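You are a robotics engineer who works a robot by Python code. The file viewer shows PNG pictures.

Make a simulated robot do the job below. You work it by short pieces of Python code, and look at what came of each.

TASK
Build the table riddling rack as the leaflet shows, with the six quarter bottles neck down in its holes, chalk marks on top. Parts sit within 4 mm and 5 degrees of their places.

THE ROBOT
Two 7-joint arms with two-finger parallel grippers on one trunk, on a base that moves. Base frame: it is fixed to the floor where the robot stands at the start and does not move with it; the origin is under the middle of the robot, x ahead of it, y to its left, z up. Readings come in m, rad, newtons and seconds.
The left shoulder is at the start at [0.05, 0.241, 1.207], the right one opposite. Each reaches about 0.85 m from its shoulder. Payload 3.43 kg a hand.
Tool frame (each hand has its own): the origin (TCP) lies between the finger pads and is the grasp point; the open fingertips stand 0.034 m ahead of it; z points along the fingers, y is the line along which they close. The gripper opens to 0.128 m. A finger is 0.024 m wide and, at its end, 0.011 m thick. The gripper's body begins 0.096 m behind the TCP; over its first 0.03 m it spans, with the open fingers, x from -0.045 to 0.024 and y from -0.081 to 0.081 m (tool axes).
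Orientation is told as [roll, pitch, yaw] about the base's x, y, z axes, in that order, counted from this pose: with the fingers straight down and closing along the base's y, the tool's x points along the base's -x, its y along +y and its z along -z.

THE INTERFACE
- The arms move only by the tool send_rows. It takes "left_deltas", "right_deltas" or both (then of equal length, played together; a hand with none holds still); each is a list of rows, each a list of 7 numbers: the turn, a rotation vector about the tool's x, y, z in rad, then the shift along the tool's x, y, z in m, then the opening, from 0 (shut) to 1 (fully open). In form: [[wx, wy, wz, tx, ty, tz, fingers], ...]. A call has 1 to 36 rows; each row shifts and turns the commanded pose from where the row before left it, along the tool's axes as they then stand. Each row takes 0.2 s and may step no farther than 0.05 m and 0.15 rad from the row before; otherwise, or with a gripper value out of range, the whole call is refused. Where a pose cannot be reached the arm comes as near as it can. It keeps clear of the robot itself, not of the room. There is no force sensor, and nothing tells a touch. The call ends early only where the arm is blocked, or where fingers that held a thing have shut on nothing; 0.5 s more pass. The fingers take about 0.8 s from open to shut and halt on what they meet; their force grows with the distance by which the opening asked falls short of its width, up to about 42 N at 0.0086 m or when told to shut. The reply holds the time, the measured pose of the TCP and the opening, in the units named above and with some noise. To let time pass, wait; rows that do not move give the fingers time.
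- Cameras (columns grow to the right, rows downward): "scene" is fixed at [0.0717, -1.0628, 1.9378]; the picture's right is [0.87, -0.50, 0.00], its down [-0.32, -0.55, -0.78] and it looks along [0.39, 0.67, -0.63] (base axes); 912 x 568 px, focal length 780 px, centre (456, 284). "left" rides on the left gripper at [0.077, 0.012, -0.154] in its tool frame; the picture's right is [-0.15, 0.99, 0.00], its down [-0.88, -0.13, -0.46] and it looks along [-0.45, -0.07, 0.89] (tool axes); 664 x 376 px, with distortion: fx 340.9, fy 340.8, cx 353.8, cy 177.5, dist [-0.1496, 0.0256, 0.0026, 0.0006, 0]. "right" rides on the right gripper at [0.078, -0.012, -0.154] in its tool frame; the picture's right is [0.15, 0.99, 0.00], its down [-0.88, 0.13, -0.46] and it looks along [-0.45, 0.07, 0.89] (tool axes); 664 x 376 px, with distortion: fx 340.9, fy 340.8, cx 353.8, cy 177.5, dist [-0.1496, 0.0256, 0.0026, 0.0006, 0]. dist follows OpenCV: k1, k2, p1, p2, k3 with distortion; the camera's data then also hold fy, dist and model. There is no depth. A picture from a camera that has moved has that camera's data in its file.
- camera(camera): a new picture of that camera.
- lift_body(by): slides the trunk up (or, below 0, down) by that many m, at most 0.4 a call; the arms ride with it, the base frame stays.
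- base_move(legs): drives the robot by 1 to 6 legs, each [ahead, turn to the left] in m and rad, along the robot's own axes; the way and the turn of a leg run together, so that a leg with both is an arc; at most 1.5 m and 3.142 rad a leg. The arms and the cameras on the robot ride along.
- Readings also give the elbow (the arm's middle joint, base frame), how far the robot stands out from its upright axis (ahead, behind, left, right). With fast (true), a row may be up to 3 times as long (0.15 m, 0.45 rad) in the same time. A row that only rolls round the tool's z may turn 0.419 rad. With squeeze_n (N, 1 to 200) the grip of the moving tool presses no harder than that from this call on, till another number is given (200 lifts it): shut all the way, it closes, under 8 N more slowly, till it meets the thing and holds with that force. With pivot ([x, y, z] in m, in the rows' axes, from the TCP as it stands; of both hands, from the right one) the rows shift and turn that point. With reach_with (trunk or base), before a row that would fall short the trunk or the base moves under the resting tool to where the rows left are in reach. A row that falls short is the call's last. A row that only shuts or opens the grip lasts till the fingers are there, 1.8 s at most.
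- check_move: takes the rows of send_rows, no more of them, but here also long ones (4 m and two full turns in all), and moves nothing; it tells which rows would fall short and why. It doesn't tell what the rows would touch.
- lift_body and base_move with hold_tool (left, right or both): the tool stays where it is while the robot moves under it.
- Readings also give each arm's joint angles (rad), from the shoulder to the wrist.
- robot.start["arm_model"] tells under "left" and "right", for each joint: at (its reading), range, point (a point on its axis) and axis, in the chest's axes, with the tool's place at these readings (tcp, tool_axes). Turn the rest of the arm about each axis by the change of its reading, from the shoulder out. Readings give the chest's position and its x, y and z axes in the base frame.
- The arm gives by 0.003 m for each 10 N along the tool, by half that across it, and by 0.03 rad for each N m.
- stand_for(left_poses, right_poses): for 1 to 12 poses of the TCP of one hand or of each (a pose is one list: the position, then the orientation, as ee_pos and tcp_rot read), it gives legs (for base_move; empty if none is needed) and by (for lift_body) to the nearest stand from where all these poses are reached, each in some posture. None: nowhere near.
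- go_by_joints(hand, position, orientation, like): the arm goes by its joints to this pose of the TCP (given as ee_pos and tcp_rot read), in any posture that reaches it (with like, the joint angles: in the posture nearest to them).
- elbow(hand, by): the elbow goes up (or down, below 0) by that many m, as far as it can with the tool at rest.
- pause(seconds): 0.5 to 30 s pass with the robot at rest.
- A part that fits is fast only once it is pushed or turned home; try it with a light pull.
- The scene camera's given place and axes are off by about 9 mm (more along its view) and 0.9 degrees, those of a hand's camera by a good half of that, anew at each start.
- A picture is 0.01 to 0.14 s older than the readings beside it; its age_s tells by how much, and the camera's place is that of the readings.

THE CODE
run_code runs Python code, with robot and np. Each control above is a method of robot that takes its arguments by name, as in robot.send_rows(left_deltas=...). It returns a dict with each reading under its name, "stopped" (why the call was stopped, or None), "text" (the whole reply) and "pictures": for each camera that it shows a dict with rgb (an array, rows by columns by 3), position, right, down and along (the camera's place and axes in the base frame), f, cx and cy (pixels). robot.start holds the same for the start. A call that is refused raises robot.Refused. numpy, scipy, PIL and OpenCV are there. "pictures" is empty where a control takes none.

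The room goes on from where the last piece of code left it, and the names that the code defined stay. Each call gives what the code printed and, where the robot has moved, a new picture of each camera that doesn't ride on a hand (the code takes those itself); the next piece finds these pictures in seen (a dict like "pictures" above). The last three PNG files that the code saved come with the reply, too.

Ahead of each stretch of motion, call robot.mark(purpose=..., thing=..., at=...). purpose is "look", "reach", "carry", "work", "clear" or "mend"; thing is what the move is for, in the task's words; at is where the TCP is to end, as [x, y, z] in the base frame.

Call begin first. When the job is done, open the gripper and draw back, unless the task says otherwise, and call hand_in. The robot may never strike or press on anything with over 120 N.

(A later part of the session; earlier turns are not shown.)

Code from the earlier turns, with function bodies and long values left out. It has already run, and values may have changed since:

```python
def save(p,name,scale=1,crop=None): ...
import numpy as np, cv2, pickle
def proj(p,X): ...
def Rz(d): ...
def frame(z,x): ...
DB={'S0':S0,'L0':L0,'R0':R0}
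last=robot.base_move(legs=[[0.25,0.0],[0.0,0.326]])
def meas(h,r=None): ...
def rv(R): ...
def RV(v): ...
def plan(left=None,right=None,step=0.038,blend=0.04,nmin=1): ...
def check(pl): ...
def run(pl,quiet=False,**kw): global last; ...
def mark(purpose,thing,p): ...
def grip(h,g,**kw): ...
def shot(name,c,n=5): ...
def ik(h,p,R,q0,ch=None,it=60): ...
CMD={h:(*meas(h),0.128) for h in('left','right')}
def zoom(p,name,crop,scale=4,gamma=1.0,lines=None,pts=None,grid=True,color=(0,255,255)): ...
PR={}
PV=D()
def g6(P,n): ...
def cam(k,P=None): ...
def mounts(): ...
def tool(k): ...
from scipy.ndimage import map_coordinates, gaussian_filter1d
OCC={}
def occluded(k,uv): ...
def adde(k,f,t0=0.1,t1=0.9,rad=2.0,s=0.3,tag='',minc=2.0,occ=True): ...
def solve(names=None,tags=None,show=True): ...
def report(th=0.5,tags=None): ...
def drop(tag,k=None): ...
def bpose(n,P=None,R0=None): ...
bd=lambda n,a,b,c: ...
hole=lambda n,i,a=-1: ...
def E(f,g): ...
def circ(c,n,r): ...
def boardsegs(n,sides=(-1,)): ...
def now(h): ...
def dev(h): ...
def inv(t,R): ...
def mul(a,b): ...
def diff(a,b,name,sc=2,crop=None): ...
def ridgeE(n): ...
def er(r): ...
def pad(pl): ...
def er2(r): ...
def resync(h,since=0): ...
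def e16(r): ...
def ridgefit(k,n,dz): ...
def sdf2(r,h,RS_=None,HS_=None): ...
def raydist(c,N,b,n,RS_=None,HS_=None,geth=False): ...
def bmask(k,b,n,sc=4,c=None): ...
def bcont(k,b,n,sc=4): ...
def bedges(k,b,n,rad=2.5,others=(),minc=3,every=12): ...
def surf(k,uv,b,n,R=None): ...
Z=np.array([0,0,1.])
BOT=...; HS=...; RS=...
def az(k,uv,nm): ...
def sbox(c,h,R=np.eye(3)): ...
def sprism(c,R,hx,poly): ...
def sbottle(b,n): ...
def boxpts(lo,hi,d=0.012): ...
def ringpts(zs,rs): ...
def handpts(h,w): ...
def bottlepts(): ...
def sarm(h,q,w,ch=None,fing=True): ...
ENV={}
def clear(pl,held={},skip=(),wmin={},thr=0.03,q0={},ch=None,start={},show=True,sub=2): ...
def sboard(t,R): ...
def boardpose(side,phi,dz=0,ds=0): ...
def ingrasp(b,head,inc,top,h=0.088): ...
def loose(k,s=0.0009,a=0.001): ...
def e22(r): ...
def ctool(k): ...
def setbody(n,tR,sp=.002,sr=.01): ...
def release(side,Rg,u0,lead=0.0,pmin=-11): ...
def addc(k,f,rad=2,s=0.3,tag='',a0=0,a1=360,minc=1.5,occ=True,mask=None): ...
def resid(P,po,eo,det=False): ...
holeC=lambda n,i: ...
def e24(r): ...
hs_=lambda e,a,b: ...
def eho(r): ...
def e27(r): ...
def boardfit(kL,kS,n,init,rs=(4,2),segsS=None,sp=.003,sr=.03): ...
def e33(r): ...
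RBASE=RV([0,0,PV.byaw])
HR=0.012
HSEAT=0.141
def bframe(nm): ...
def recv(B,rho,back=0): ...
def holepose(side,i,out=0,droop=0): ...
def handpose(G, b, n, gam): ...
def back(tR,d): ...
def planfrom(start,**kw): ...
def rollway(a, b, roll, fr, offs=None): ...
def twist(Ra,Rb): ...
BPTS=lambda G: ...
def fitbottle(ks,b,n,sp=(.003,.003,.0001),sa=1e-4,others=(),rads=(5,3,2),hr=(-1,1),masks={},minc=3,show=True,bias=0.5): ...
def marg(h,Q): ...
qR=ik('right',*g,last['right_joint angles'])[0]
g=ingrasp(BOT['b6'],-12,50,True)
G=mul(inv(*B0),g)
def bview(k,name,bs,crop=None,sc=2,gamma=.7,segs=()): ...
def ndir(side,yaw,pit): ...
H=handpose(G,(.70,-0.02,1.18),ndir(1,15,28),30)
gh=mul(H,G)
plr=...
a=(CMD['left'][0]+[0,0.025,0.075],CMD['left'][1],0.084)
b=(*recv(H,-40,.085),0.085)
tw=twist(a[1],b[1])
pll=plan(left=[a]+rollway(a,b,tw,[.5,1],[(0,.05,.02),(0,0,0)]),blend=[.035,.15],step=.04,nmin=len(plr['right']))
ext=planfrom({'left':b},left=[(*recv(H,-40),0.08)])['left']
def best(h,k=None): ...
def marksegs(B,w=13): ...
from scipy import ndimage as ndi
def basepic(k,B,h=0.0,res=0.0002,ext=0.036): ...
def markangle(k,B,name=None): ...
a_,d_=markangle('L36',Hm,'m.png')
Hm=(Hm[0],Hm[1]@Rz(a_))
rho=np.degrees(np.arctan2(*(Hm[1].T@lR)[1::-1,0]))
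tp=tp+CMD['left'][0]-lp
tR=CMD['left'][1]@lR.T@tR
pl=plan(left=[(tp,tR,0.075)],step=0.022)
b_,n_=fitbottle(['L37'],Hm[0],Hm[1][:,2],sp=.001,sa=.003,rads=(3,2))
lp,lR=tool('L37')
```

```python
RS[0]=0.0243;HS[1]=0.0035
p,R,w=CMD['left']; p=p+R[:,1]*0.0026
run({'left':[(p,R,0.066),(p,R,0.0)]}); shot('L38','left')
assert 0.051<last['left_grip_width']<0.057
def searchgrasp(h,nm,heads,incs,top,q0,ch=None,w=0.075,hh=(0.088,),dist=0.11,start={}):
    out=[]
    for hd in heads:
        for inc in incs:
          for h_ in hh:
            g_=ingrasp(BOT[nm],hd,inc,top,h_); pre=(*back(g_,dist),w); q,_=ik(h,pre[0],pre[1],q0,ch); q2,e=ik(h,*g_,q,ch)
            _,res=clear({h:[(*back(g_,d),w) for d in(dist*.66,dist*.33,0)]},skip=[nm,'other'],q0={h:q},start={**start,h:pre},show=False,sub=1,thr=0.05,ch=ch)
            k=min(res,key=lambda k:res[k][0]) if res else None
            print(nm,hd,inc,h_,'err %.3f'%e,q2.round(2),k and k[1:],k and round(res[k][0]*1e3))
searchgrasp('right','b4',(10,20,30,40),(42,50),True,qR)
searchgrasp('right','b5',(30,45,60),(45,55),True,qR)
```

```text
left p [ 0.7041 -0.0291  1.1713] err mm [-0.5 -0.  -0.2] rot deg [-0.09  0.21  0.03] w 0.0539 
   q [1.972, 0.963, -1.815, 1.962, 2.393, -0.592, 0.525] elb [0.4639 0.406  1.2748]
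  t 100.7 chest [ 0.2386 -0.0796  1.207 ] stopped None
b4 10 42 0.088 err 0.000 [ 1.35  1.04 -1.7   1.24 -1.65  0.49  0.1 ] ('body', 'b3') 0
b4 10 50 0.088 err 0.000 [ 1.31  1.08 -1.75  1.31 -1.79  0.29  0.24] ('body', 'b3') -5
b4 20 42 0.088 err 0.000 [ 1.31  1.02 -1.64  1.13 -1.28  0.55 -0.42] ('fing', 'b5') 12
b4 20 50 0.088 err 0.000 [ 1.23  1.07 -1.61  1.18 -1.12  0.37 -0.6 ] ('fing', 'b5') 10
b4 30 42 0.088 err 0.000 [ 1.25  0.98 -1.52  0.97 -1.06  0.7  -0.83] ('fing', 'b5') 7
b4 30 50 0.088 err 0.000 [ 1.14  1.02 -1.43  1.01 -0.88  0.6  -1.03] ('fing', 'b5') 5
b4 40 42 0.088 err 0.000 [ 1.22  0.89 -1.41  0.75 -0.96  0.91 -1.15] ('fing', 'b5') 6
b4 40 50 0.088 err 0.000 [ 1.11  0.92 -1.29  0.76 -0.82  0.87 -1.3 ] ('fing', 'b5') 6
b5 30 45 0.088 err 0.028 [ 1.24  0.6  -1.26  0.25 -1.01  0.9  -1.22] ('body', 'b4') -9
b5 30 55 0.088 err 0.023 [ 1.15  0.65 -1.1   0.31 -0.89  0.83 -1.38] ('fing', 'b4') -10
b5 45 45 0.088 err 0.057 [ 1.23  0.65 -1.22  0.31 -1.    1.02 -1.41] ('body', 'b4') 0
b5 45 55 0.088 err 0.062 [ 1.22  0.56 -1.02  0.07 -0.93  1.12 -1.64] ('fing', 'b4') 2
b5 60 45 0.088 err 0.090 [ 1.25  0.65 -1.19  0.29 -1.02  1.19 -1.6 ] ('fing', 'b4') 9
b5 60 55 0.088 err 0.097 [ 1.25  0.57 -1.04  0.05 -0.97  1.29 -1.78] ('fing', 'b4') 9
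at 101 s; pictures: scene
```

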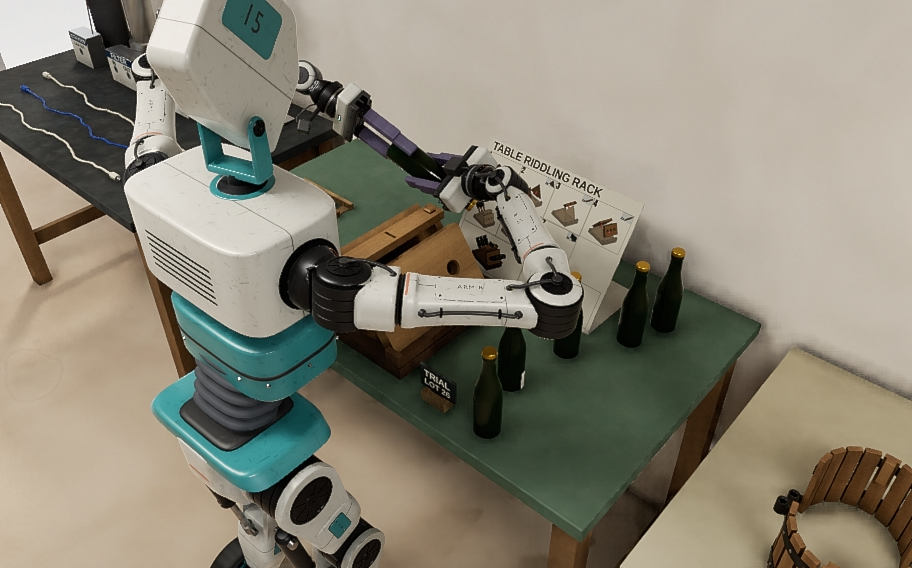

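```python
mark('clear','first quarter bottle',back(CMD['right'],0.1)[0])
grip('right',0.085); shot('L39','left')
def inhand(k,rho,name=None,B=None):
    t_=tool(k); B=B or mul(t_,inv(np.array([0,0,HR]),Rz(rho)))
    b_,n_=fitbottle([k],B[0],B[1][:,2],sp=.001,sa=.01,rads=(4,2.5),bias=0.7)
    B=(b_,frame(n_,B[1][:,0])); a_,d_=markangle(k,B,name); B=(B[0],B[1]@Rz(.25*a_+.75*d_))
    rel=mul(inv(*B),t_); print('tool in bottle',rel[0],'axis in tool',n_@t_[1],'rho %.1f'%np.degrees(np.arctan2(rel[1][1,0],rel[1][0,0]))); return rel
IH=inhand('L39',-38,'m.png')
print('b3 mark',az('L36',np.array([(795/2,44/2),(820/2,34/2)]),'b3'))
def insertpath(h,IH,side,i,sign=None,out=0.076,bk=0.05):
    a=(*back(CMD[h],bk),0.); b=(*mul(holepose(side,i,out),IH),0.); tw=twist(a[1],b[1])
    if sign and tw*sign<0: tw+=360*sign
    print('twist',round(tw))
    return [a]+rollway(a,b,tw,[.33,.7,1],[(0,side*.03,.015),(0,side*.05,.04),(0,0,0)]),[.025,.15,.15]
def nextpath(h,pre,via,bk=0.09):
    a=(*back(CMD[h],bk),CMD[h][2])
    return [a,(via,a[1]@RV(rv(a[1].T@pre[1])*.65),pre[2]),(pre[0]-pre[1][:,2]*.04+[0,0,.06],pre[1],pre[2]),pre],[.04,.12,.04]
def both(wl,wr,step=.042):
    n=max(len(plan(left=wl[0],blend=wl[1],step=step)['left']),len(plan(right=wr[0],blend=wr[1],step=step)['right']))
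    return {**plan(left=wl[0],blend=wl[1],step=step,nmin=n),**plan(right=wr[0],blend=wr[1],step=step,nmin=n)}
g4=ingrasp(BOT['b4'],21,49,True); pre4=(*back(g4,0.10),0.073)
pl=both(insertpath('left',IH,1,1),nextpath('right',pre4,[0.76,-0.50,1.14]))
qq,_=clear(pl,held={'left':BPTS(IH)},wmin={'left':.054}); print(check(pl))
clear(planfrom({'right':pre4},right=[(*g4,0.073)]),start={'right':pre4},q0=qq);
```

```text
right p [ 0.7213 -0.0942  1.1387] err mm [1.2 0.8 0. ] rot deg [-0.15  0.1   0.08] w 0.0854 
   q [1.431, 0.902, -1.395, 1.854, -0.754, 0.602, 1.733] elb [ 0.4969 -0.5508  1.1801]
  t 101.6 chest [ 0.2386 -0.0795  1.207 ] stopped None
   L39 85 res -0.68 0.71  shift mm [-0.06  0.05 -0.28] tilt deg [-0.3   0.03 -0.19]
mark: by centre -1.3, by stroke 2.0 deg; area 2826
tool in bottle [-0.0002 -0.      0.0119] axis in tool [ 0.0016 -0.006   1.    ] rho -39.2
b3 mark (array([55.4, 22.4]), array([0.049 , 0.0072]))
twist -143
left maxerr 0.0002 q [ 1.77  1.08 -2.03  1.22  2.74 -1.39  2.11] margins [0.95 1.35 0.53 0.54 0.12 0.62 0.89] elb [0.446 0.428 1.231]
right maxerr 0.0001 q [ 1.17  1.37 -1.4   1.51 -1.31  0.52 -0.43] margins [1.4  1.08 1.16 0.63 1.53 0.54 1.27] elb [ 0.37  -0.619  1.178]
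  clear: l.held-BL 15mm@23; l.held-other 15mm@0.5 | rows 23
every row is in reach
right maxerr 0.0001 q [ 1.11  1.06 -1.4   1.16 -1.25  0.47 -0.57] margins [1.8  1.22 1.15 1.02 1.55 1.49 2.44] elb [ 0.446 -0.58   1.134]
  clear: r.fing-b4 9mm@4; r.fing-b5 10mm@4; r.body-b3 17mm@4; r.fing-leaflet 17mm@4 | rows 4
at 102 s; pictures: scene, m.png
```

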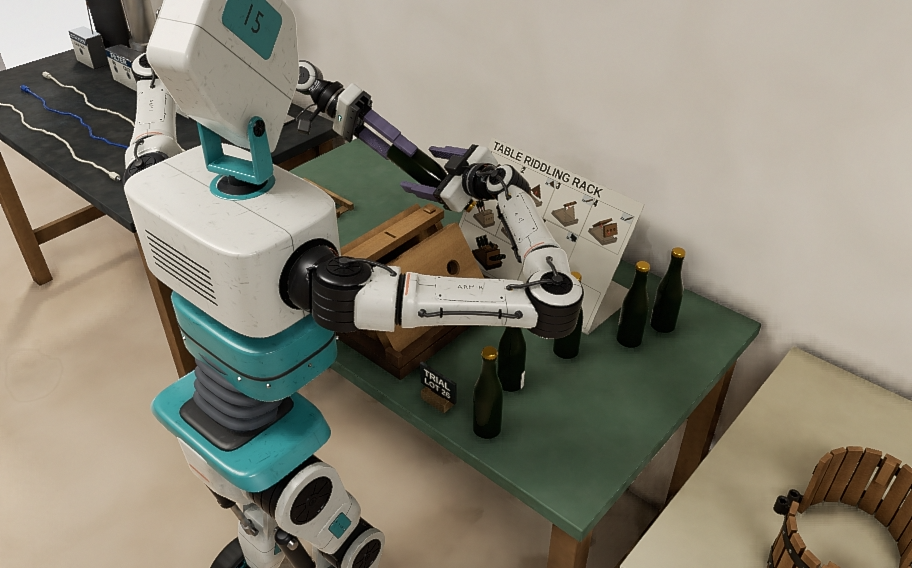

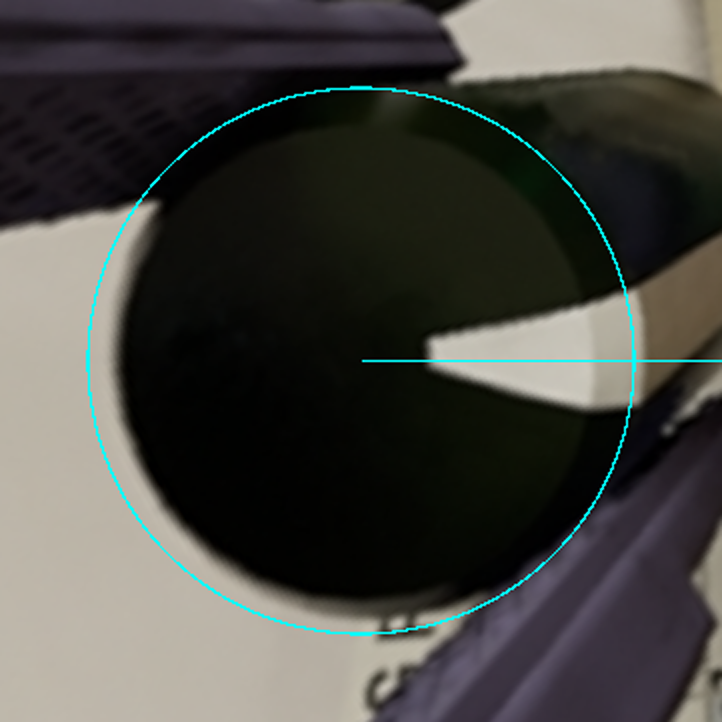

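```python
def markangle(k,B,name=None,show=True):
    im,X,Y=basepic(k,B); r=np.hypot(X,Y); gy=im.astype(float).mean(2); ins=(r<0.0225)
    th=(np.percentile(gy[ins],96)+np.median(gy[ins]))/2
    lab,n=ndi.label((gy>th)&ins); m=lab==(1+np.argmax(np.bincount(lab.ravel())[1:]))
    mm=m&(r>0.012); a=np.degrees(np.arctan2(Y[mm].mean(),X[mm].mean()))
    im2,X,Y=basepic(k,(B[0],B[1]@Rz(a))); gy=im2.astype(float).mean(2); g_=X[0]; L=[]
    for j in np.where((g_>.0085)&(g_<.0215))[0]:
        dd=np.gradient(gaussian_filter1d(gy[:,j],1.5)); hw=g_[j]*.225; e=[]
        for sg_ in(-1,1):
            w=np.clip(-sg_*dd,0,None)*(abs(g_-sg_*hw)<.002); w=np.clip(w-.35*w.max(),0,None); e.append((w*g_).sum()/w.sum())
        L.append((g_[j],*e))
    L=np.array(L); f1=np.polyfit(L[:,0],L[:,1],1);f2=np.polyfit(L[:,0],L[:,2],1)
    d=a+np.degrees(np.arctan(f1[0])+np.arctan(f2[0]))/2; a2=a+np.degrees(np.polyval((f1+f2)/2,.021)/.021)
    if name:
        v=im.copy(); v[(abs(r-.0273)<.00012)|((abs(Y)<.00011)&(X>0))]=(0,255,255); save(v,name,1.5)
    if show: print('mark: by centre %.1f, by stroke %.1f deg; wedge %.1f'%(a2,d,np.degrees(np.arctan(f2[0])-np.arctan(f1[0]))))
    return a2,d
IH=inhand('L39',-38)
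pl=both(insertpath('left',IH,1,1),nextpath('right',pre4,[0.76,-0.50,1.14]))
assert 'every row' in check(pl)
mark('carry','first quarter bottle',mul(holepose(1,1),IH)[0])
run(pl); dev('left');dev('right')
shot('L40','left');shot('R40','right');shot('S40','scene'); mounts()
B=mul(tool('L40'),inv(*IH))
bview('L40','a.png',[(B[0],B[1][:,2])],sc=2.4,segs=boardsegs('BL'));bview('R40','b.png',[(BOT[n],Z) for n in('b3','b4','b5')])
```

```text
L39 85 res -0.68 0.71  shift mm [-0.06  0.05 -0.28] tilt deg [-0.3   0.03 -0.19]
mark: by centre -0.7, by stroke 1.7 deg; wedge 26.8
tool in bottle [-0.0002 -0.      0.0119] axis in tool [ 0.0016 -0.006   1.    ] rho -39.1
twist -143
left p [0.7346 0.2293 1.0291] err mm [-1.2  0.8 -2.4] rot deg [-0.1   0.1  -0.09] w 0.0539 
   q [1.609, 1.103, -1.77, 1.216, 2.618, -1.421, 2.178] elb [0.4385 0.4303 1.2118]
right p [ 0.8277 -0.5315  0.9554] err mm [-0.1 -0.   1.5] rot deg [-0.28  0.21 -0.18] w 0.0743 
   q [1.161, 1.365, -1.384, 1.515, -1.344, 0.532, -0.398] elb [ 0.3684 -0.619   1.1773]
  t 106.7 chest [ 0.2386 -0.0793  1.207 ] stopped None
left true p [0.7335 0.2276 1.0311] dev mm [-2.26 -0.9  -0.4 ] deg [-0.11 -0.11  0.12]
right true p [ 0.8288 -0.5294  0.9548] dev mm [0.94 2.03 0.94] deg [-0.31  0.25 -0.18]
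at 107 s; pictures: scene, a.png, b.png
```

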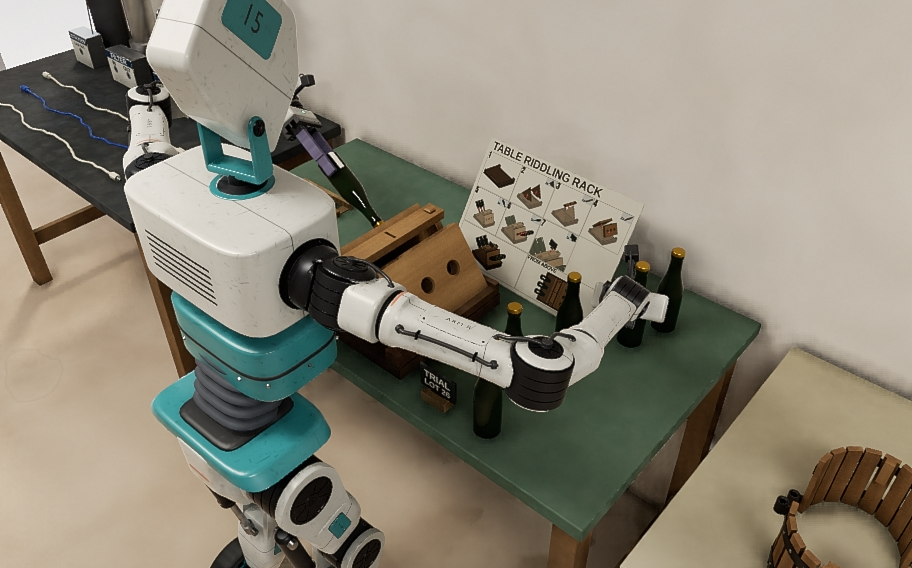

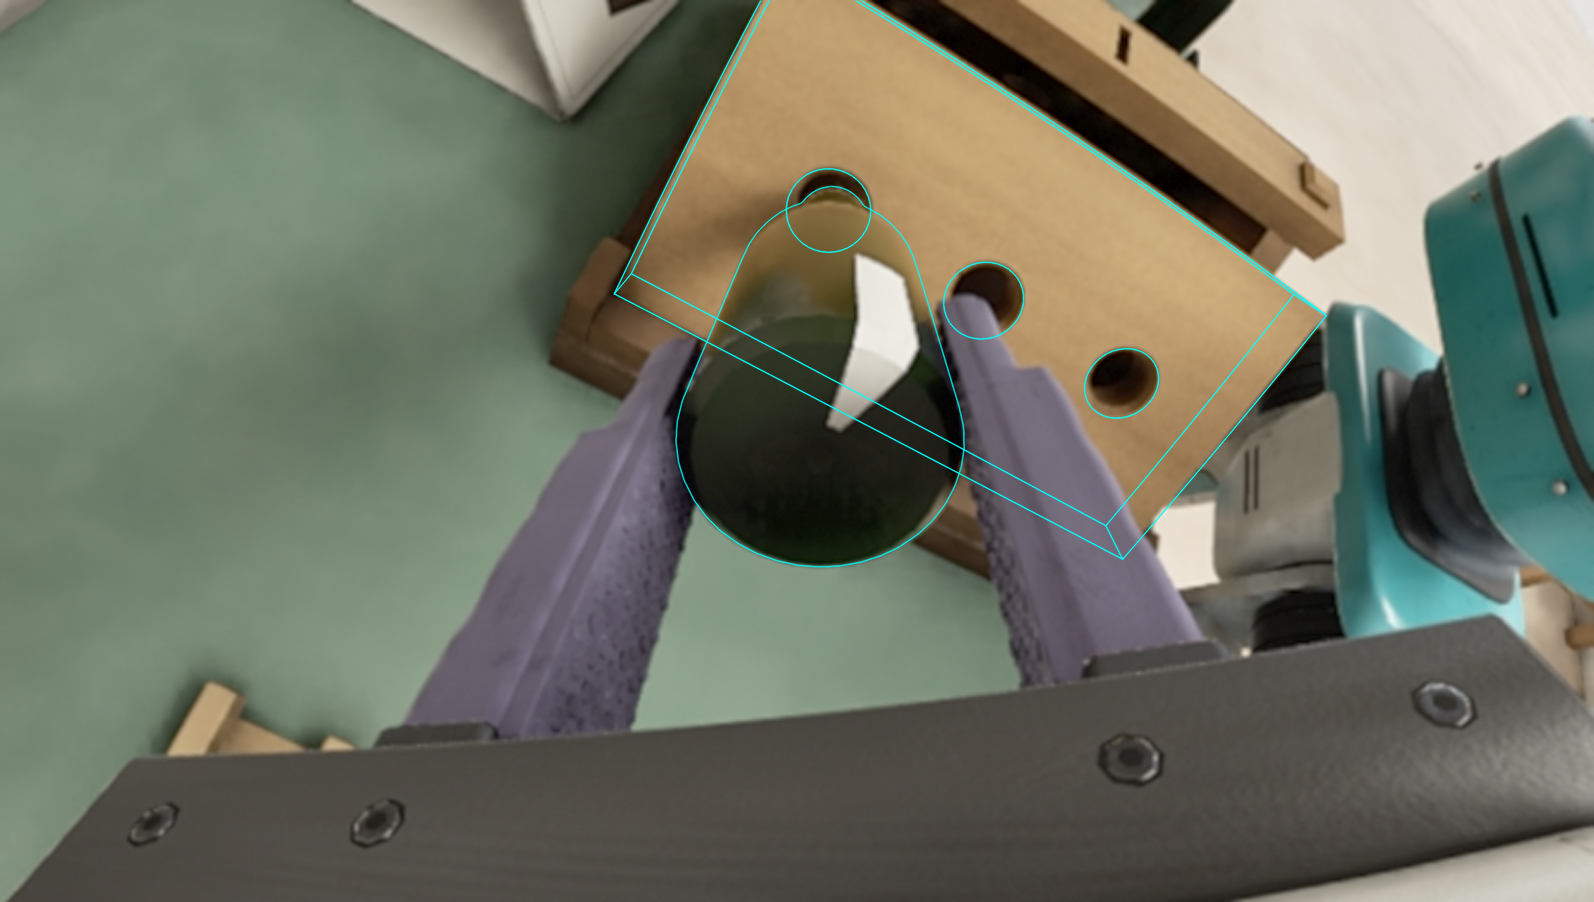

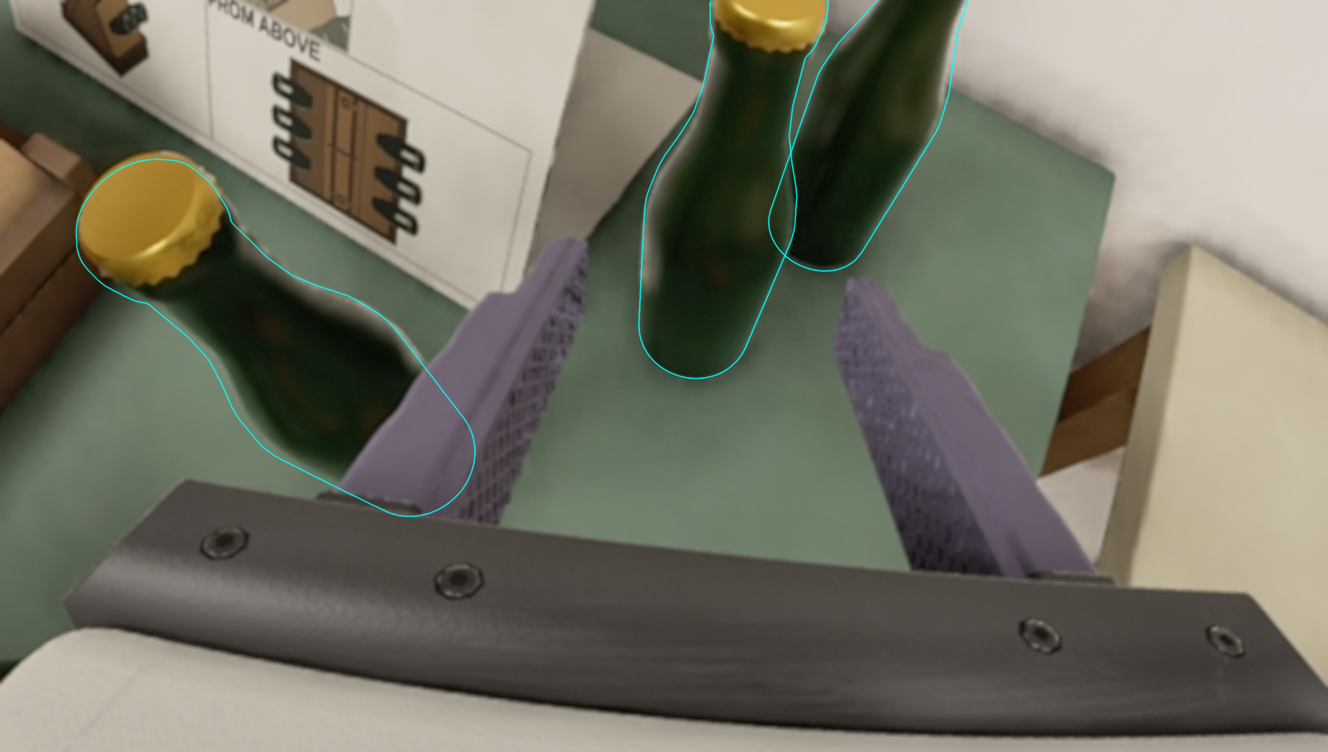

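```python
PLACED={}
def boardloc(k,side,B=None,show=True):
    n='BL' if side>0 else 'BR'; loose(k,.0012,.0015); NM=[k+'_%d'%i for i in range(6)]
    m=np.zeros((376,664),np.uint8)
    for Bx in list(PLACED.values())+([B] if B else []): m|=bmask(k,Bx[0],Bx[1][:,2],1)
    m=cv2.dilate(m,np.ones((7,7),np.uint8)); occluded(k,np.zeros((1,2))); sv=OCC[k]; OCC[k]=sv|m
    for r in(3,1.5):
        drop('t.')
        for i in(-1,0,1): addc(k,holeC(n,i),min(r,2),.5,tag='t.hole%d'%i)
        for b in(-1,1): adde(k,E(bd(n,-1,b,0),bd(n,-1,b,1)),.15,.95,rad=r,tag='t.end%d'%b)
        for c in(0,1): adde(k,E(bd(n,-1,-1,c),bd(n,-1,1,c)),.03,.97,rad=r,s=.3+.5*c,tag='t.long%d'%c)
        solve(NM,['t.'],False)
    if show: report(.7,['t.']); print('  cam corr',(g6(PV,k+'_')*1e3).round(1))
    drop('t.')
    for x in NM: PR.pop(x)
def sidemark(k,B,R=0.0277):
    a=np.radians(np.arange(-30,30,.25)); hs=np.arange(.010,.038,.002); A,Hh=np.meshgrid(a,hs)
    X=B[0]+np.c_[R*np.cos(A).ravel(),R*np.sin(A).ravel(),Hh.ravel()]@B[1].T; uv=proj(cam(k),X).reshape(*A.shape,2).astype(np.float32)
    pr=cv2.remap(DB[k]['rgb'],uv[...,0]-.5,uv[...,1]-.5,cv2.INTER_CUBIC).astype(float)[...,2].mean(0); d=np.gradient(gaussian_filter1d(pr,3)); a=np.degrees(a)
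    return a[np.argmax(d*(a<0))],a[np.argmin(d*(a>0))]
def relhole(B,side,i):
    H0=holepose(side,i); t_,R_=mul(inv(*H0),B); cap=t_+R_[:,2]*.2
    print('  in hole frame (x up-slope, y, z in): base mm',(t_*1e3).round(1),'cap mm',(cap[:2]*1e3).round(1),'rot deg',np.degrees(rv(R_)).round(2)); return t_,R_
def measure_held(kh,ks,IH,side,i,hr=(-1,1),sa=.006):
    boardloc(kh,side,mul(tool(kh),inv(*IH))); B=mul(ctool(kh),inv(*IH))
    b_,n_=fitbottle([kh]+ks,B[0],B[1][:,2],sp=.0005,sa=sa,rads=(2.5,2),hr=hr,others=[(x[0],x[1][:,2]) for x in PLACED.values()])
    B=(b_,frame(n_,B[1][:,0])); markangle(kh,B); print('  side mark edges',sidemark(kh,B)); relhole(B,side,i); return B
B=measure_held('L40',['S40'],IH,1,1)
bview('L40','a.png',[(B[0],B[1][:,2])],(270,50,430,250),5,segs=boardsegs('BL'));bview('S40','c.png',[(B[0],B[1][:,2])],(305,140,405,240),8)
zoom(DB['L40'],'b.png',(435,130,500,190),12,.6)
```

```text
cam corr [ 0.6  1.1  0.5 -0.9  0.6 -0.6]
   S40 47 res -0.74 0.51  shift mm [-0.14  0.19  0.08] tilt deg [-0.    0.02 -0.03]
mark: by centre -2.3, by stroke 0.7 deg; wedge 27.3
  side mark edges (np.float64(-15.75), np.float64(9.25))
  in hole frame (x up-slope, y, z in): base mm [ -0.2   2.  -76.5] cap mm [0.1 1.7] rot deg [ 0.07  0.08 -0.03]
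at 107 s; pictures: a.png, c.png, b.png
```

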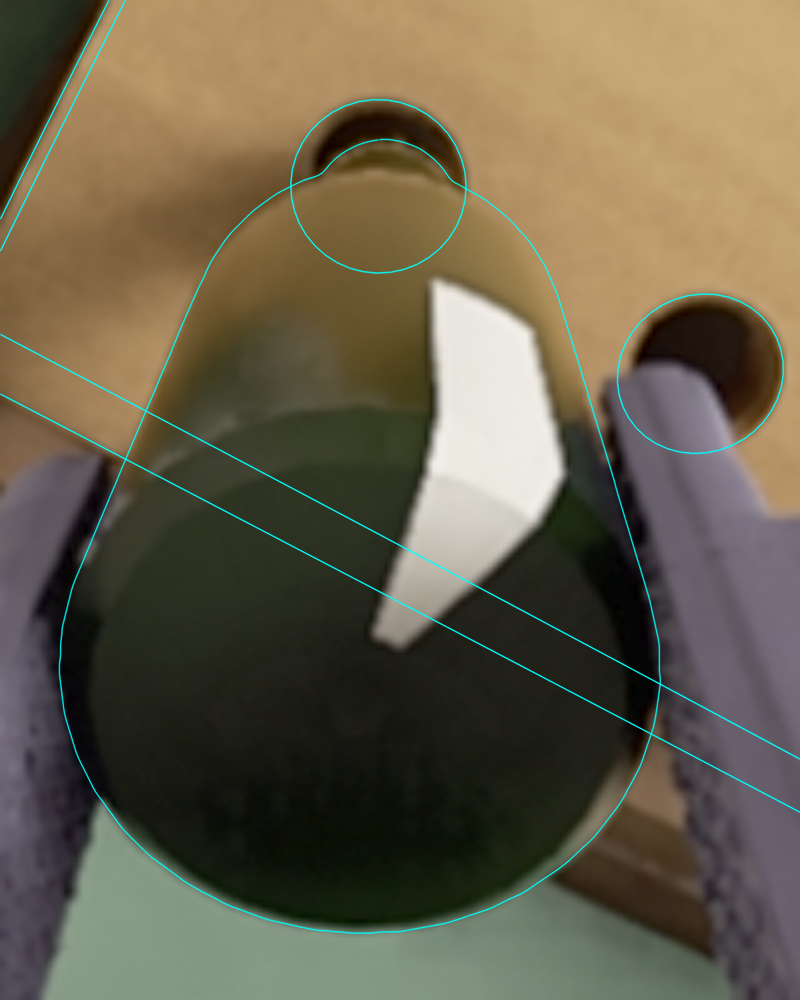

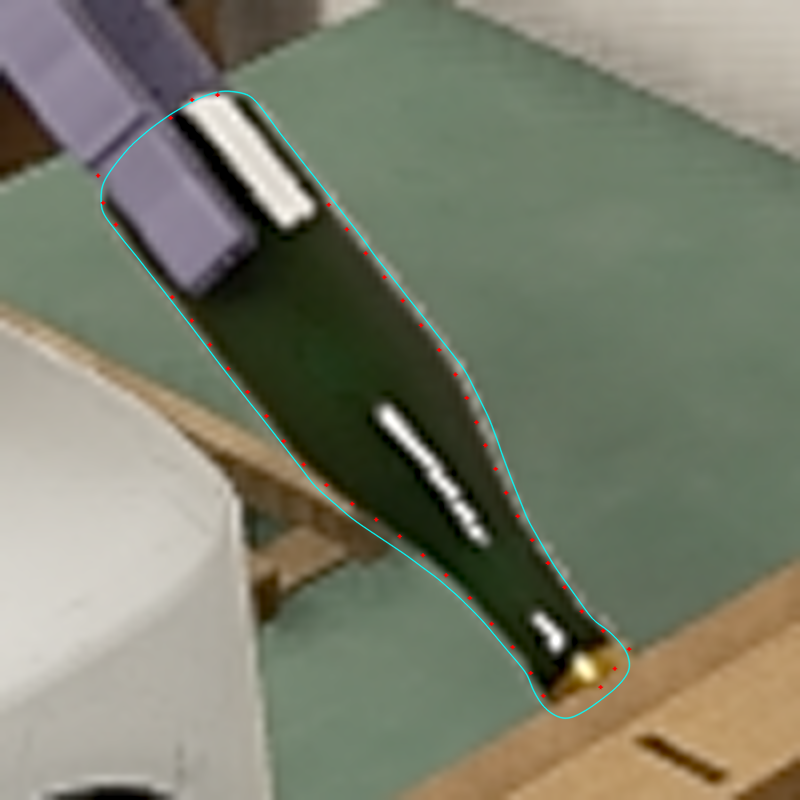

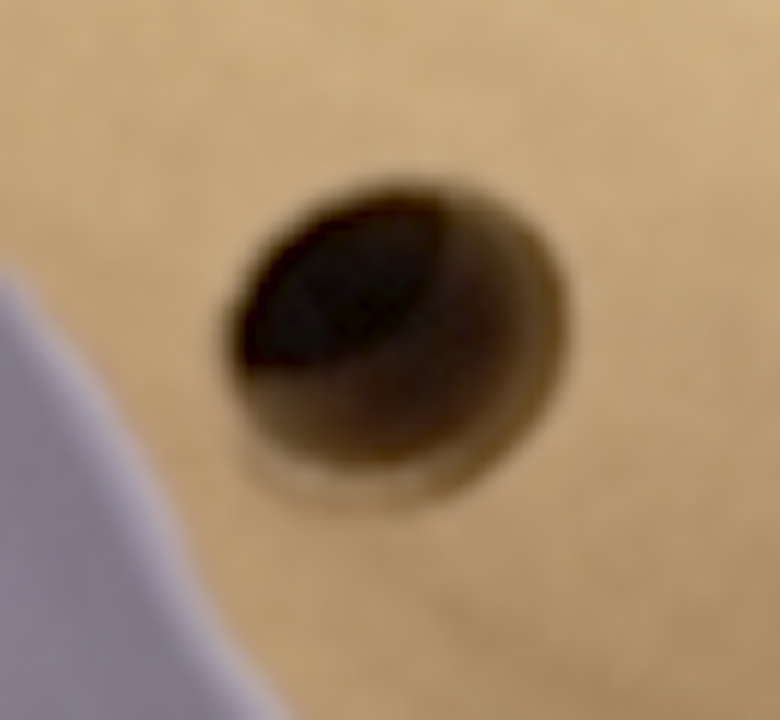

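```python
for R_ in(.027,.0273,.0277): print(R_,sidemark('L40',B,R_),sidemark('S40',B,R_))
ax=bpose('BL')[1][:,0]; c=cam('L40')
ls=[proj(c,circ(hole('BL',-1)(PV)+ax*d,ax,r)) for d,r in((0,.018),(.005,.0155),(.032,.0155))]
zoom(DB['L40'],'b.png',(435,130,500,190),12,.5,ls)
c=cam('L33');ls=[proj(c,circ(hole('BL',0)(PV)+ax*d,ax,r)) for d,r in((0,.018),(.005,.0155),(.032,.0155))]
zoom(DB['L33'],'a.png',(265,130,330,200),10,.6,ls)
```

```text
0.027 (np.float64(-15.25), np.float64(11.5)) (np.float64(-19.0), np.float64(10.0))
0.0273 (np.float64(-15.5), np.float64(10.5)) (np.float64(-18.0), np.float64(10.25))
0.0277 (np.float64(-15.75), np.float64(9.25)) (np.float64(-17.0), np.float64(10.75))
at 107 s; pictures: b.png, a.png
```

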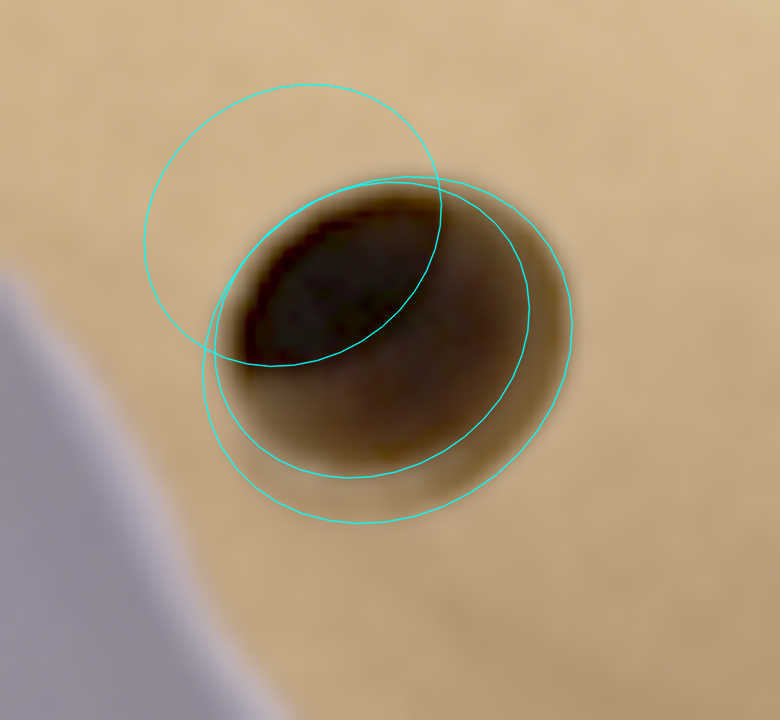

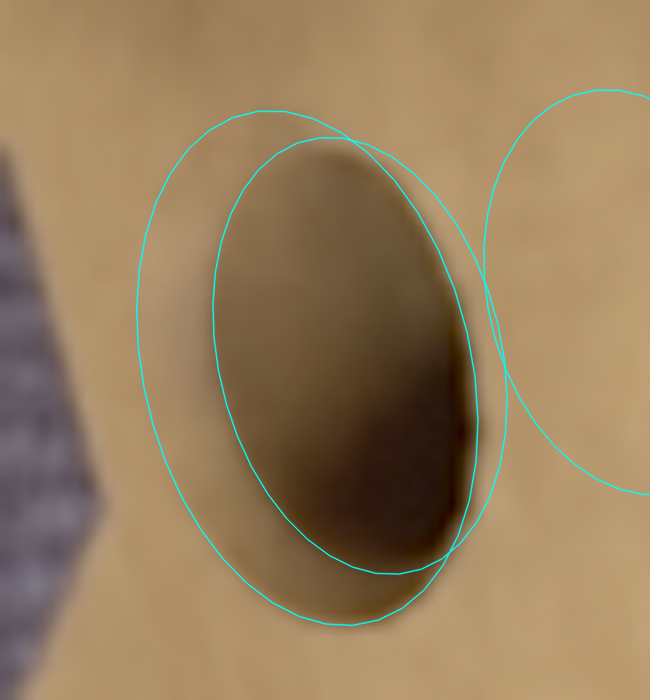

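```python
def aim(h,B,side,i,outs,ncorr=3,droop=0):
    # rows that bring the measured bottle B onto the hole's axis and in to the given depths
    rel=mul(inv(*B),CMD[h][:2]); o0=-mul(inv(*holepose(side,i)),B)[0][2]; seq=[]
    for j,o in enumerate(outs):
        t1=mul(holepose(side,i,o),rel); t0=(CMD[h][0]+holepose(side,i)[1][:,2]*(o0-o),CMD[h][1]); f=min(1,(j+1)/ncorr)
        seq.append((t0[0]+(t1[0]-t0[0])*f,t0[1]@RV(rv(t0[1].T@t1[1])*f),CMD[h][2]))
    return seq
def hdev(h,side):
    p,R=best(h); F_=holepose(side,0)[1]; d=(p-CMD[h][0])@F_; print('  dev in hole frame mm',(d*1e3).round(1),'deg',np.degrees(rv(R@CMD[h][1].T)@F_).round(2)); return d
def slide(h,side,ds,w=None):
    p,R,w0=CMD[h]; return [(p+holepose(side,0)[1][:,2]*d,R,w0 if w is None else w) for d in ds]
IH=mul((np.zeros(3),Rz(2.6)),IH); B=(B[0],B[1]@Rz(-2.6))
hdev('left',1)
run({'left':aim('left',B,1,1,(.074,.070,.066,.062,.058,.054,.050),2)},quiet=True); d=hdev('left',1)
shot('L41','left');shot('S41','scene')
B=measure_held('L41',['S41'],IH,1,1,hr=(-1,.17))
```

```text
dev in hole frame mm [-1.1  1.7  0.8] deg [ 0.01  0.11 -0.  ]
  dev in hole frame mm [1.  1.4 1.1] deg [-0.14  0.27 -0.22]
L41 t.hole0 edge n 12 mean 0.47 sd 0.60
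  cam corr [ 0.7  1.5 -0.2 -1.2  0.2 -0.8]
   S41 41 res -0.88 0.62  shift mm [-0.08  0.11  0.04] tilt deg [ 0.02  0.04 -0.06]
mark: by centre 0.5, by stroke 3.3 deg; wedge 27.3
  side mark edges (np.float64(-13.0), np.float64(12.000000000000002))
  in hole frame (x up-slope, y, z in): base mm [  0.3  -0.8 -48.7] cap mm [0.8 0.4] rot deg [-0.33  0.15 -0.24]
at 109 s; pictures: scene
```

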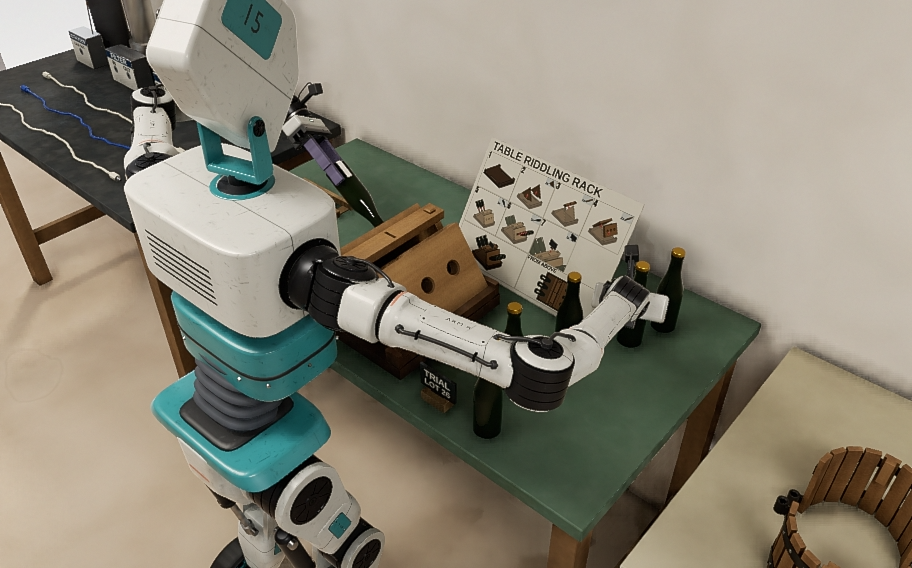

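```python
run({'left':slide('left',1,(.004,.012,.021,.030,.037,.042,.045))},quiet=True); d=hdev('left',1)
shot('L42','left');shot('S42','scene')
B=measure_held('L42',['S42'],IH,1,1,hr=(-1,.14))
```

```text
dev in hole frame mm [ 0.1  1.1 -1.4] deg [-0.09  0.23 -0.21]
  cam corr [ 0.8  1.3 -0.2 -1.3  0.8  0. ]
   S42 33 res -0.87 0.66  shift mm [-0.12  0.09 -0.02] tilt deg [ 0.05  0.06 -0.08]
mark: by centre 0.4, by stroke 3.3 deg; wedge 27.4
  side mark edges (np.float64(-13.0), np.float64(12.000000000000002))
  in hole frame (x up-slope, y, z in): base mm [-0.  -0.9 -6.5] cap mm [0.2 0.2] rot deg [-0.3   0.07 -0.2 ]
at 111 s; pictures: scene
```

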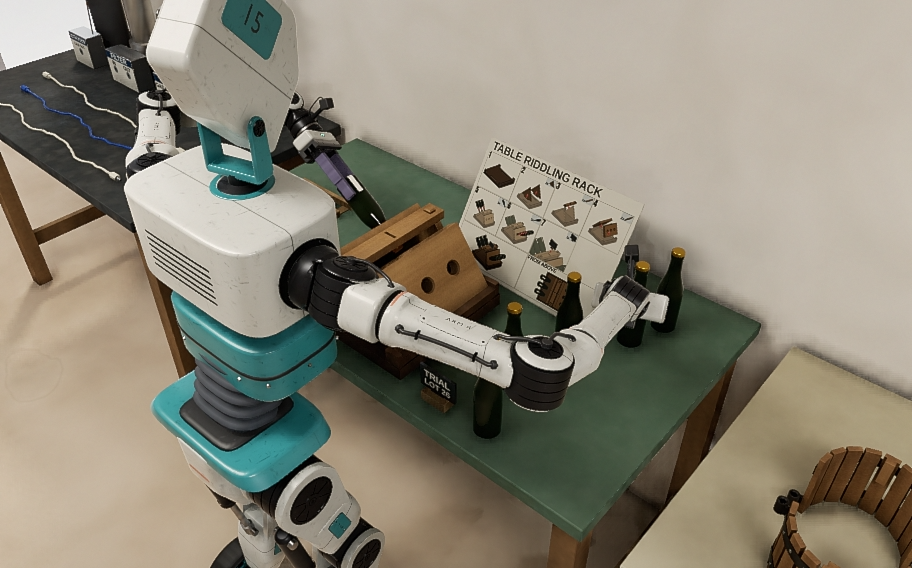

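```python
mark('work','first quarter bottle',CMD['left'][0])
run({'left':slide('left',1,(.002,.004))},quiet=True); d=hdev('left',1)
shot('L43','left');shot('S43','scene')
B=measure_held('L43',['S43'],IH,1,1,hr=(-1,.14)); diff('L42','L43','d.png'); diff('S40','S43','c.png',4,(305,140,530,390))
```

```text
dev in hole frame mm [ 0.5  1.3 -0.6] deg [-0.18  0.23 -0.21]
L43 t.long1 edge n 25 mean 0.70 sd 0.21
  cam corr [ 1.2  0.8 -0.9 -1.7  0.4  1. ]
   S43 32 res -0.8 0.78  shift mm [-0.14  0.11 -0.02] tilt deg [ 0.06  0.07 -0.1 ]
mark: by centre 0.3, by stroke 3.3 deg; wedge 27.4
  side mark edges (np.float64(-13.25), np.float64(12.000000000000002))
  in hole frame (x up-slope, y, z in): base mm [-0.1 -1.  -1.2] cap mm [0.  0.5] rot deg [-0.42  0.04 -0.2 ]
at 112 s; pictures: scene, d.png, c.png
```

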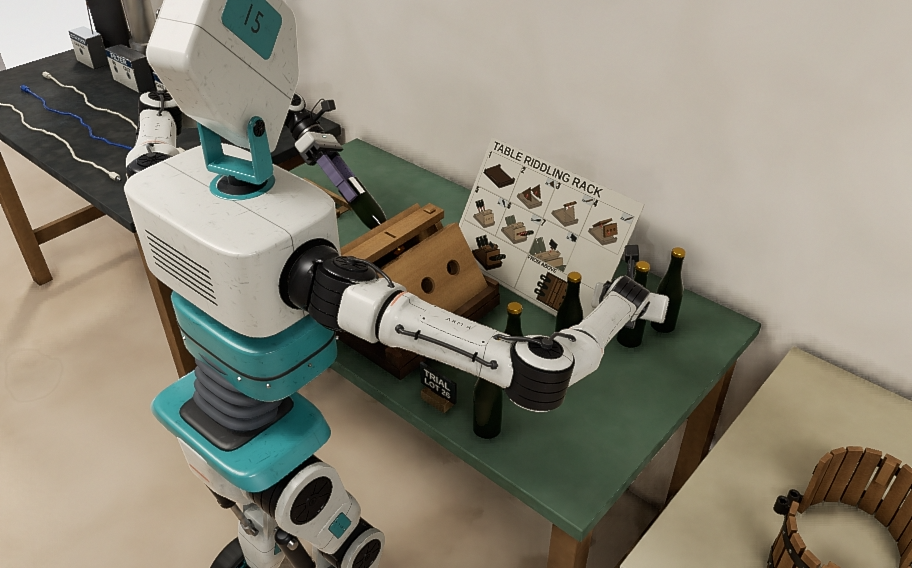

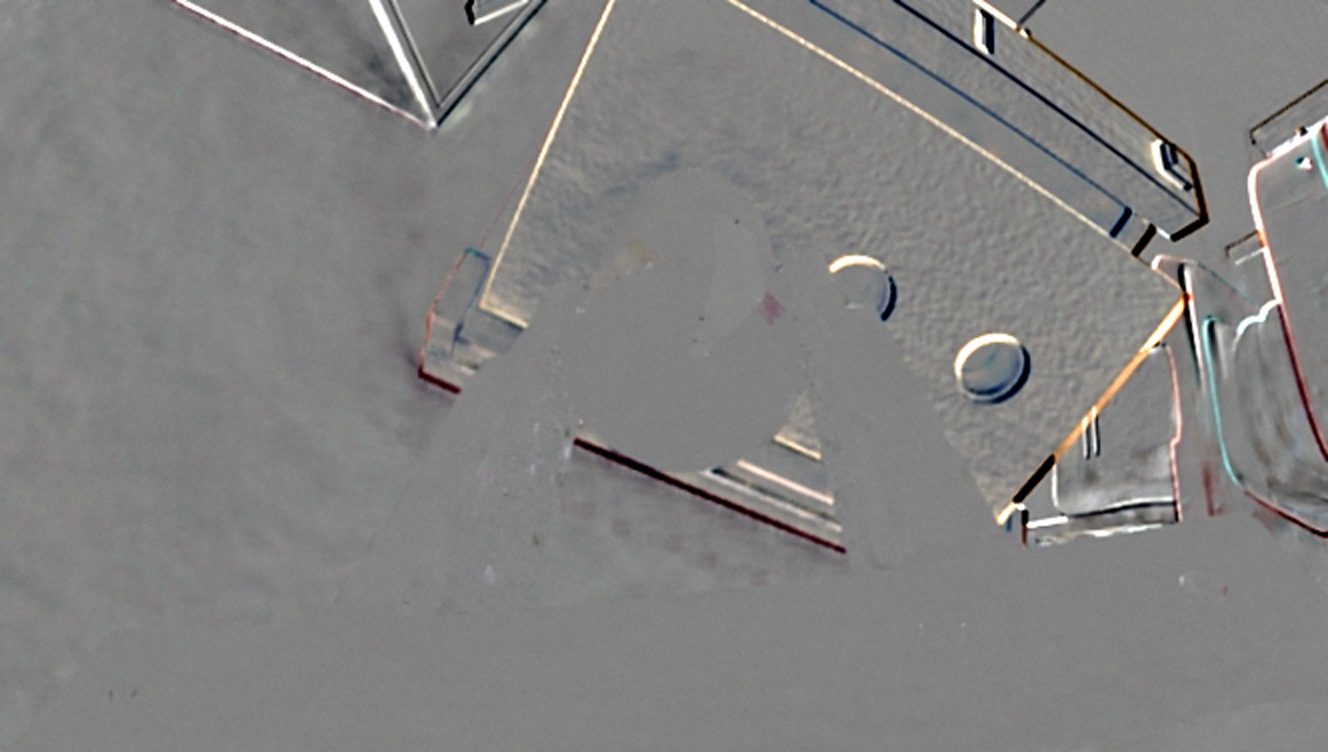

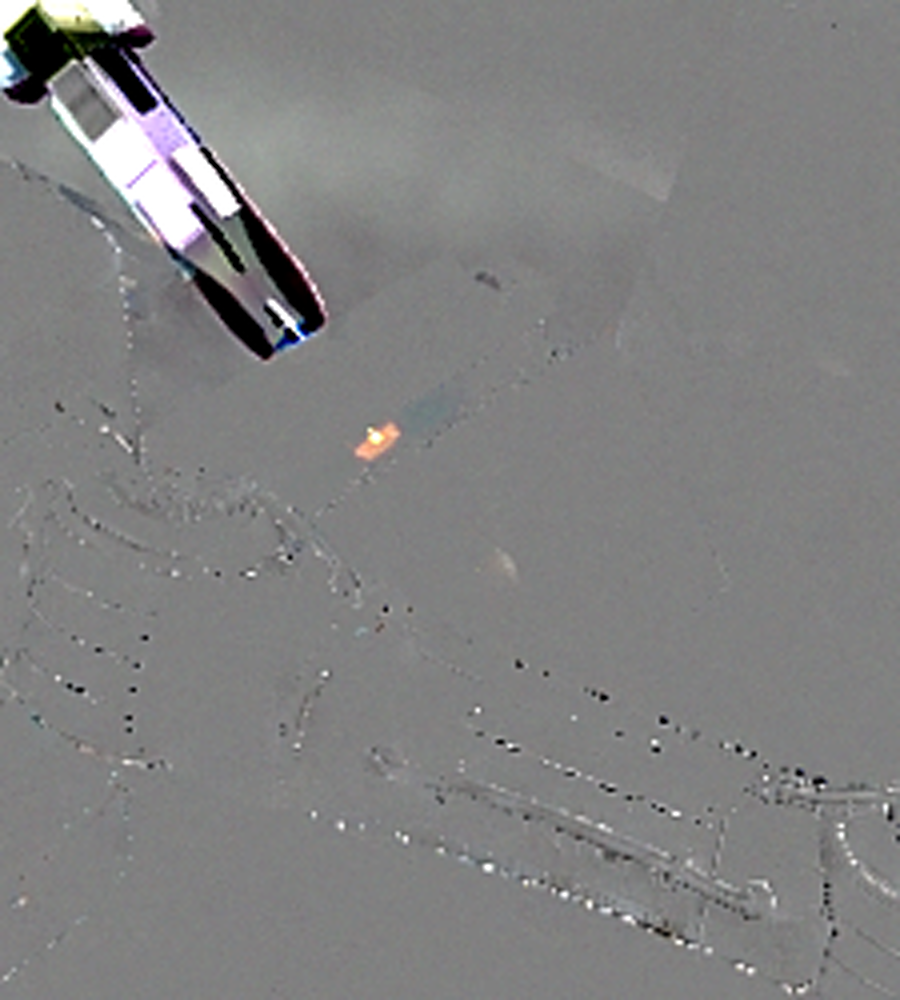

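```python
run({'left':slide('left',1,(.002,.004,.0055))},quiet=True); d=hdev('left',1)
shot('L44','left');shot('S44','scene')
B=measure_held('L44',['S44'],IH,1,1,hr=(-1,.14)); diff('S43','S44','c.png',4,(305,140,530,390))
```

```text
dev in hole frame mm [-0.7  1.1 -4.6] deg [-0.09  0.26 -0.15]
  cam corr [ 0.3  0.6 -0.5 -1.3  0.6 -1.1]
   S44 34 res -0.55 0.91  shift mm [-0.13  0.12  0.01] tilt deg [ 0.05  0.06 -0.09]
mark: by centre 0.3, by stroke 3.3 deg; wedge 27.4
  side mark edges (np.float64(-13.25), np.float64(12.000000000000002))
  in hole frame (x up-slope, y, z in): base mm [-0.3 -0.3  0.3] cap mm [0.1 0.6] rot deg [-0.27  0.11 -0.13]
at 113 s; pictures: scene, c.png
```

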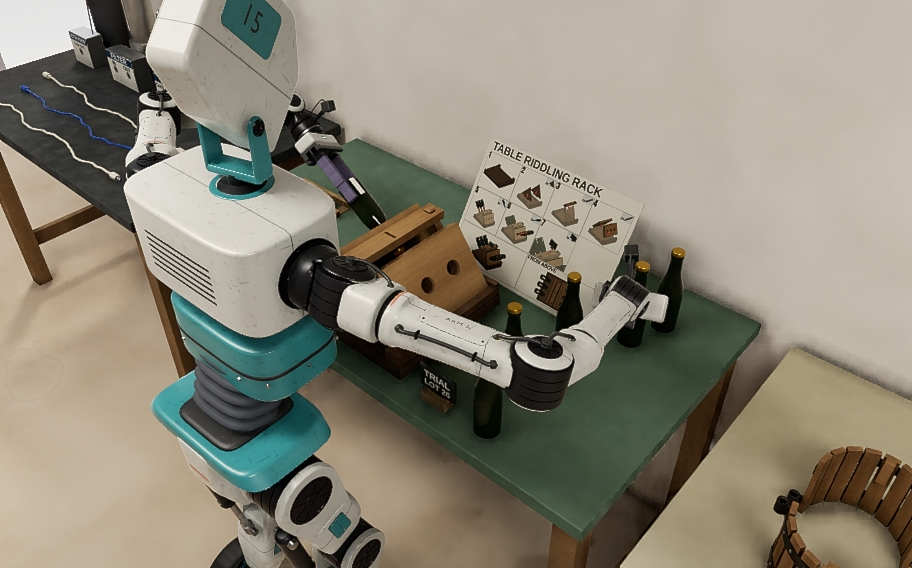

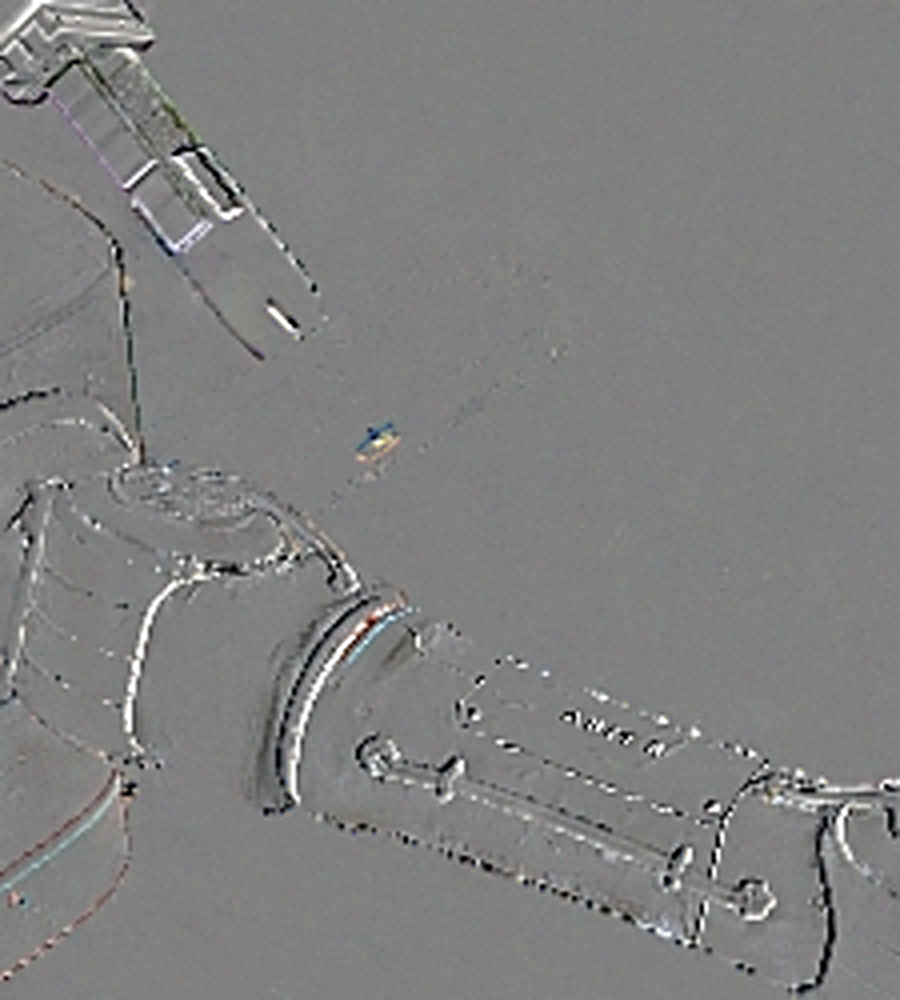

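```python
def droop(h,side,i,degs,backs):
    p,R,w=CMD[h]; H0=holepose(side,i); c=H0[0]+H0[1][:,2]*(HSEAT+.002); out=[]
    for d,b in zip(degs,backs):
        Q=RV(RBASE[:,0]*np.radians(-side*d)); out.append((c+Q@(p-H0[1][:,2]*b-c),Q@R,w))
    return out
sq=droop('left',1,1,(0.5,1.4,2.0),(.002,.003,.003)); print(sq[-1][0]-CMD['left'][0])
mark('carry','first quarter bottle',sq[-1][0])
run({'left':sq},quiet=True); d=hdev('left',1)
shot('L45','left');shot('S45','scene')
B=measure_held('L45',['S45'],IH,1,1,hr=(-1,.14)); diff('S44','S45','c.png',4,(305,140,530,390))
```

```text
[ 0.0001  0.005  -0.002 ]
  dev in hole frame mm [ 0.6  1.8 -1.5] deg [-0.06  0.1   0.02]
  cam corr [ 0.1  0.1 -1.7 -1.2 -0.  -1. ]
   S45 35 res -0.8 0.85  shift mm [-0.14  0.13  0.  ] tilt deg [ 0.08  0.08 -0.13]
mark: by centre 0.4, by stroke 3.3 deg; wedge 27.4
  side mark edges (np.float64(-13.25), np.float64(12.000000000000002))
  in hole frame (x up-slope, y, z in): base mm [-4.8 -0.6  1. ] cap mm [1.6 0.8] rot deg [-0.42  1.85  0.01]
at 114 s; pictures: scene, c.png
```

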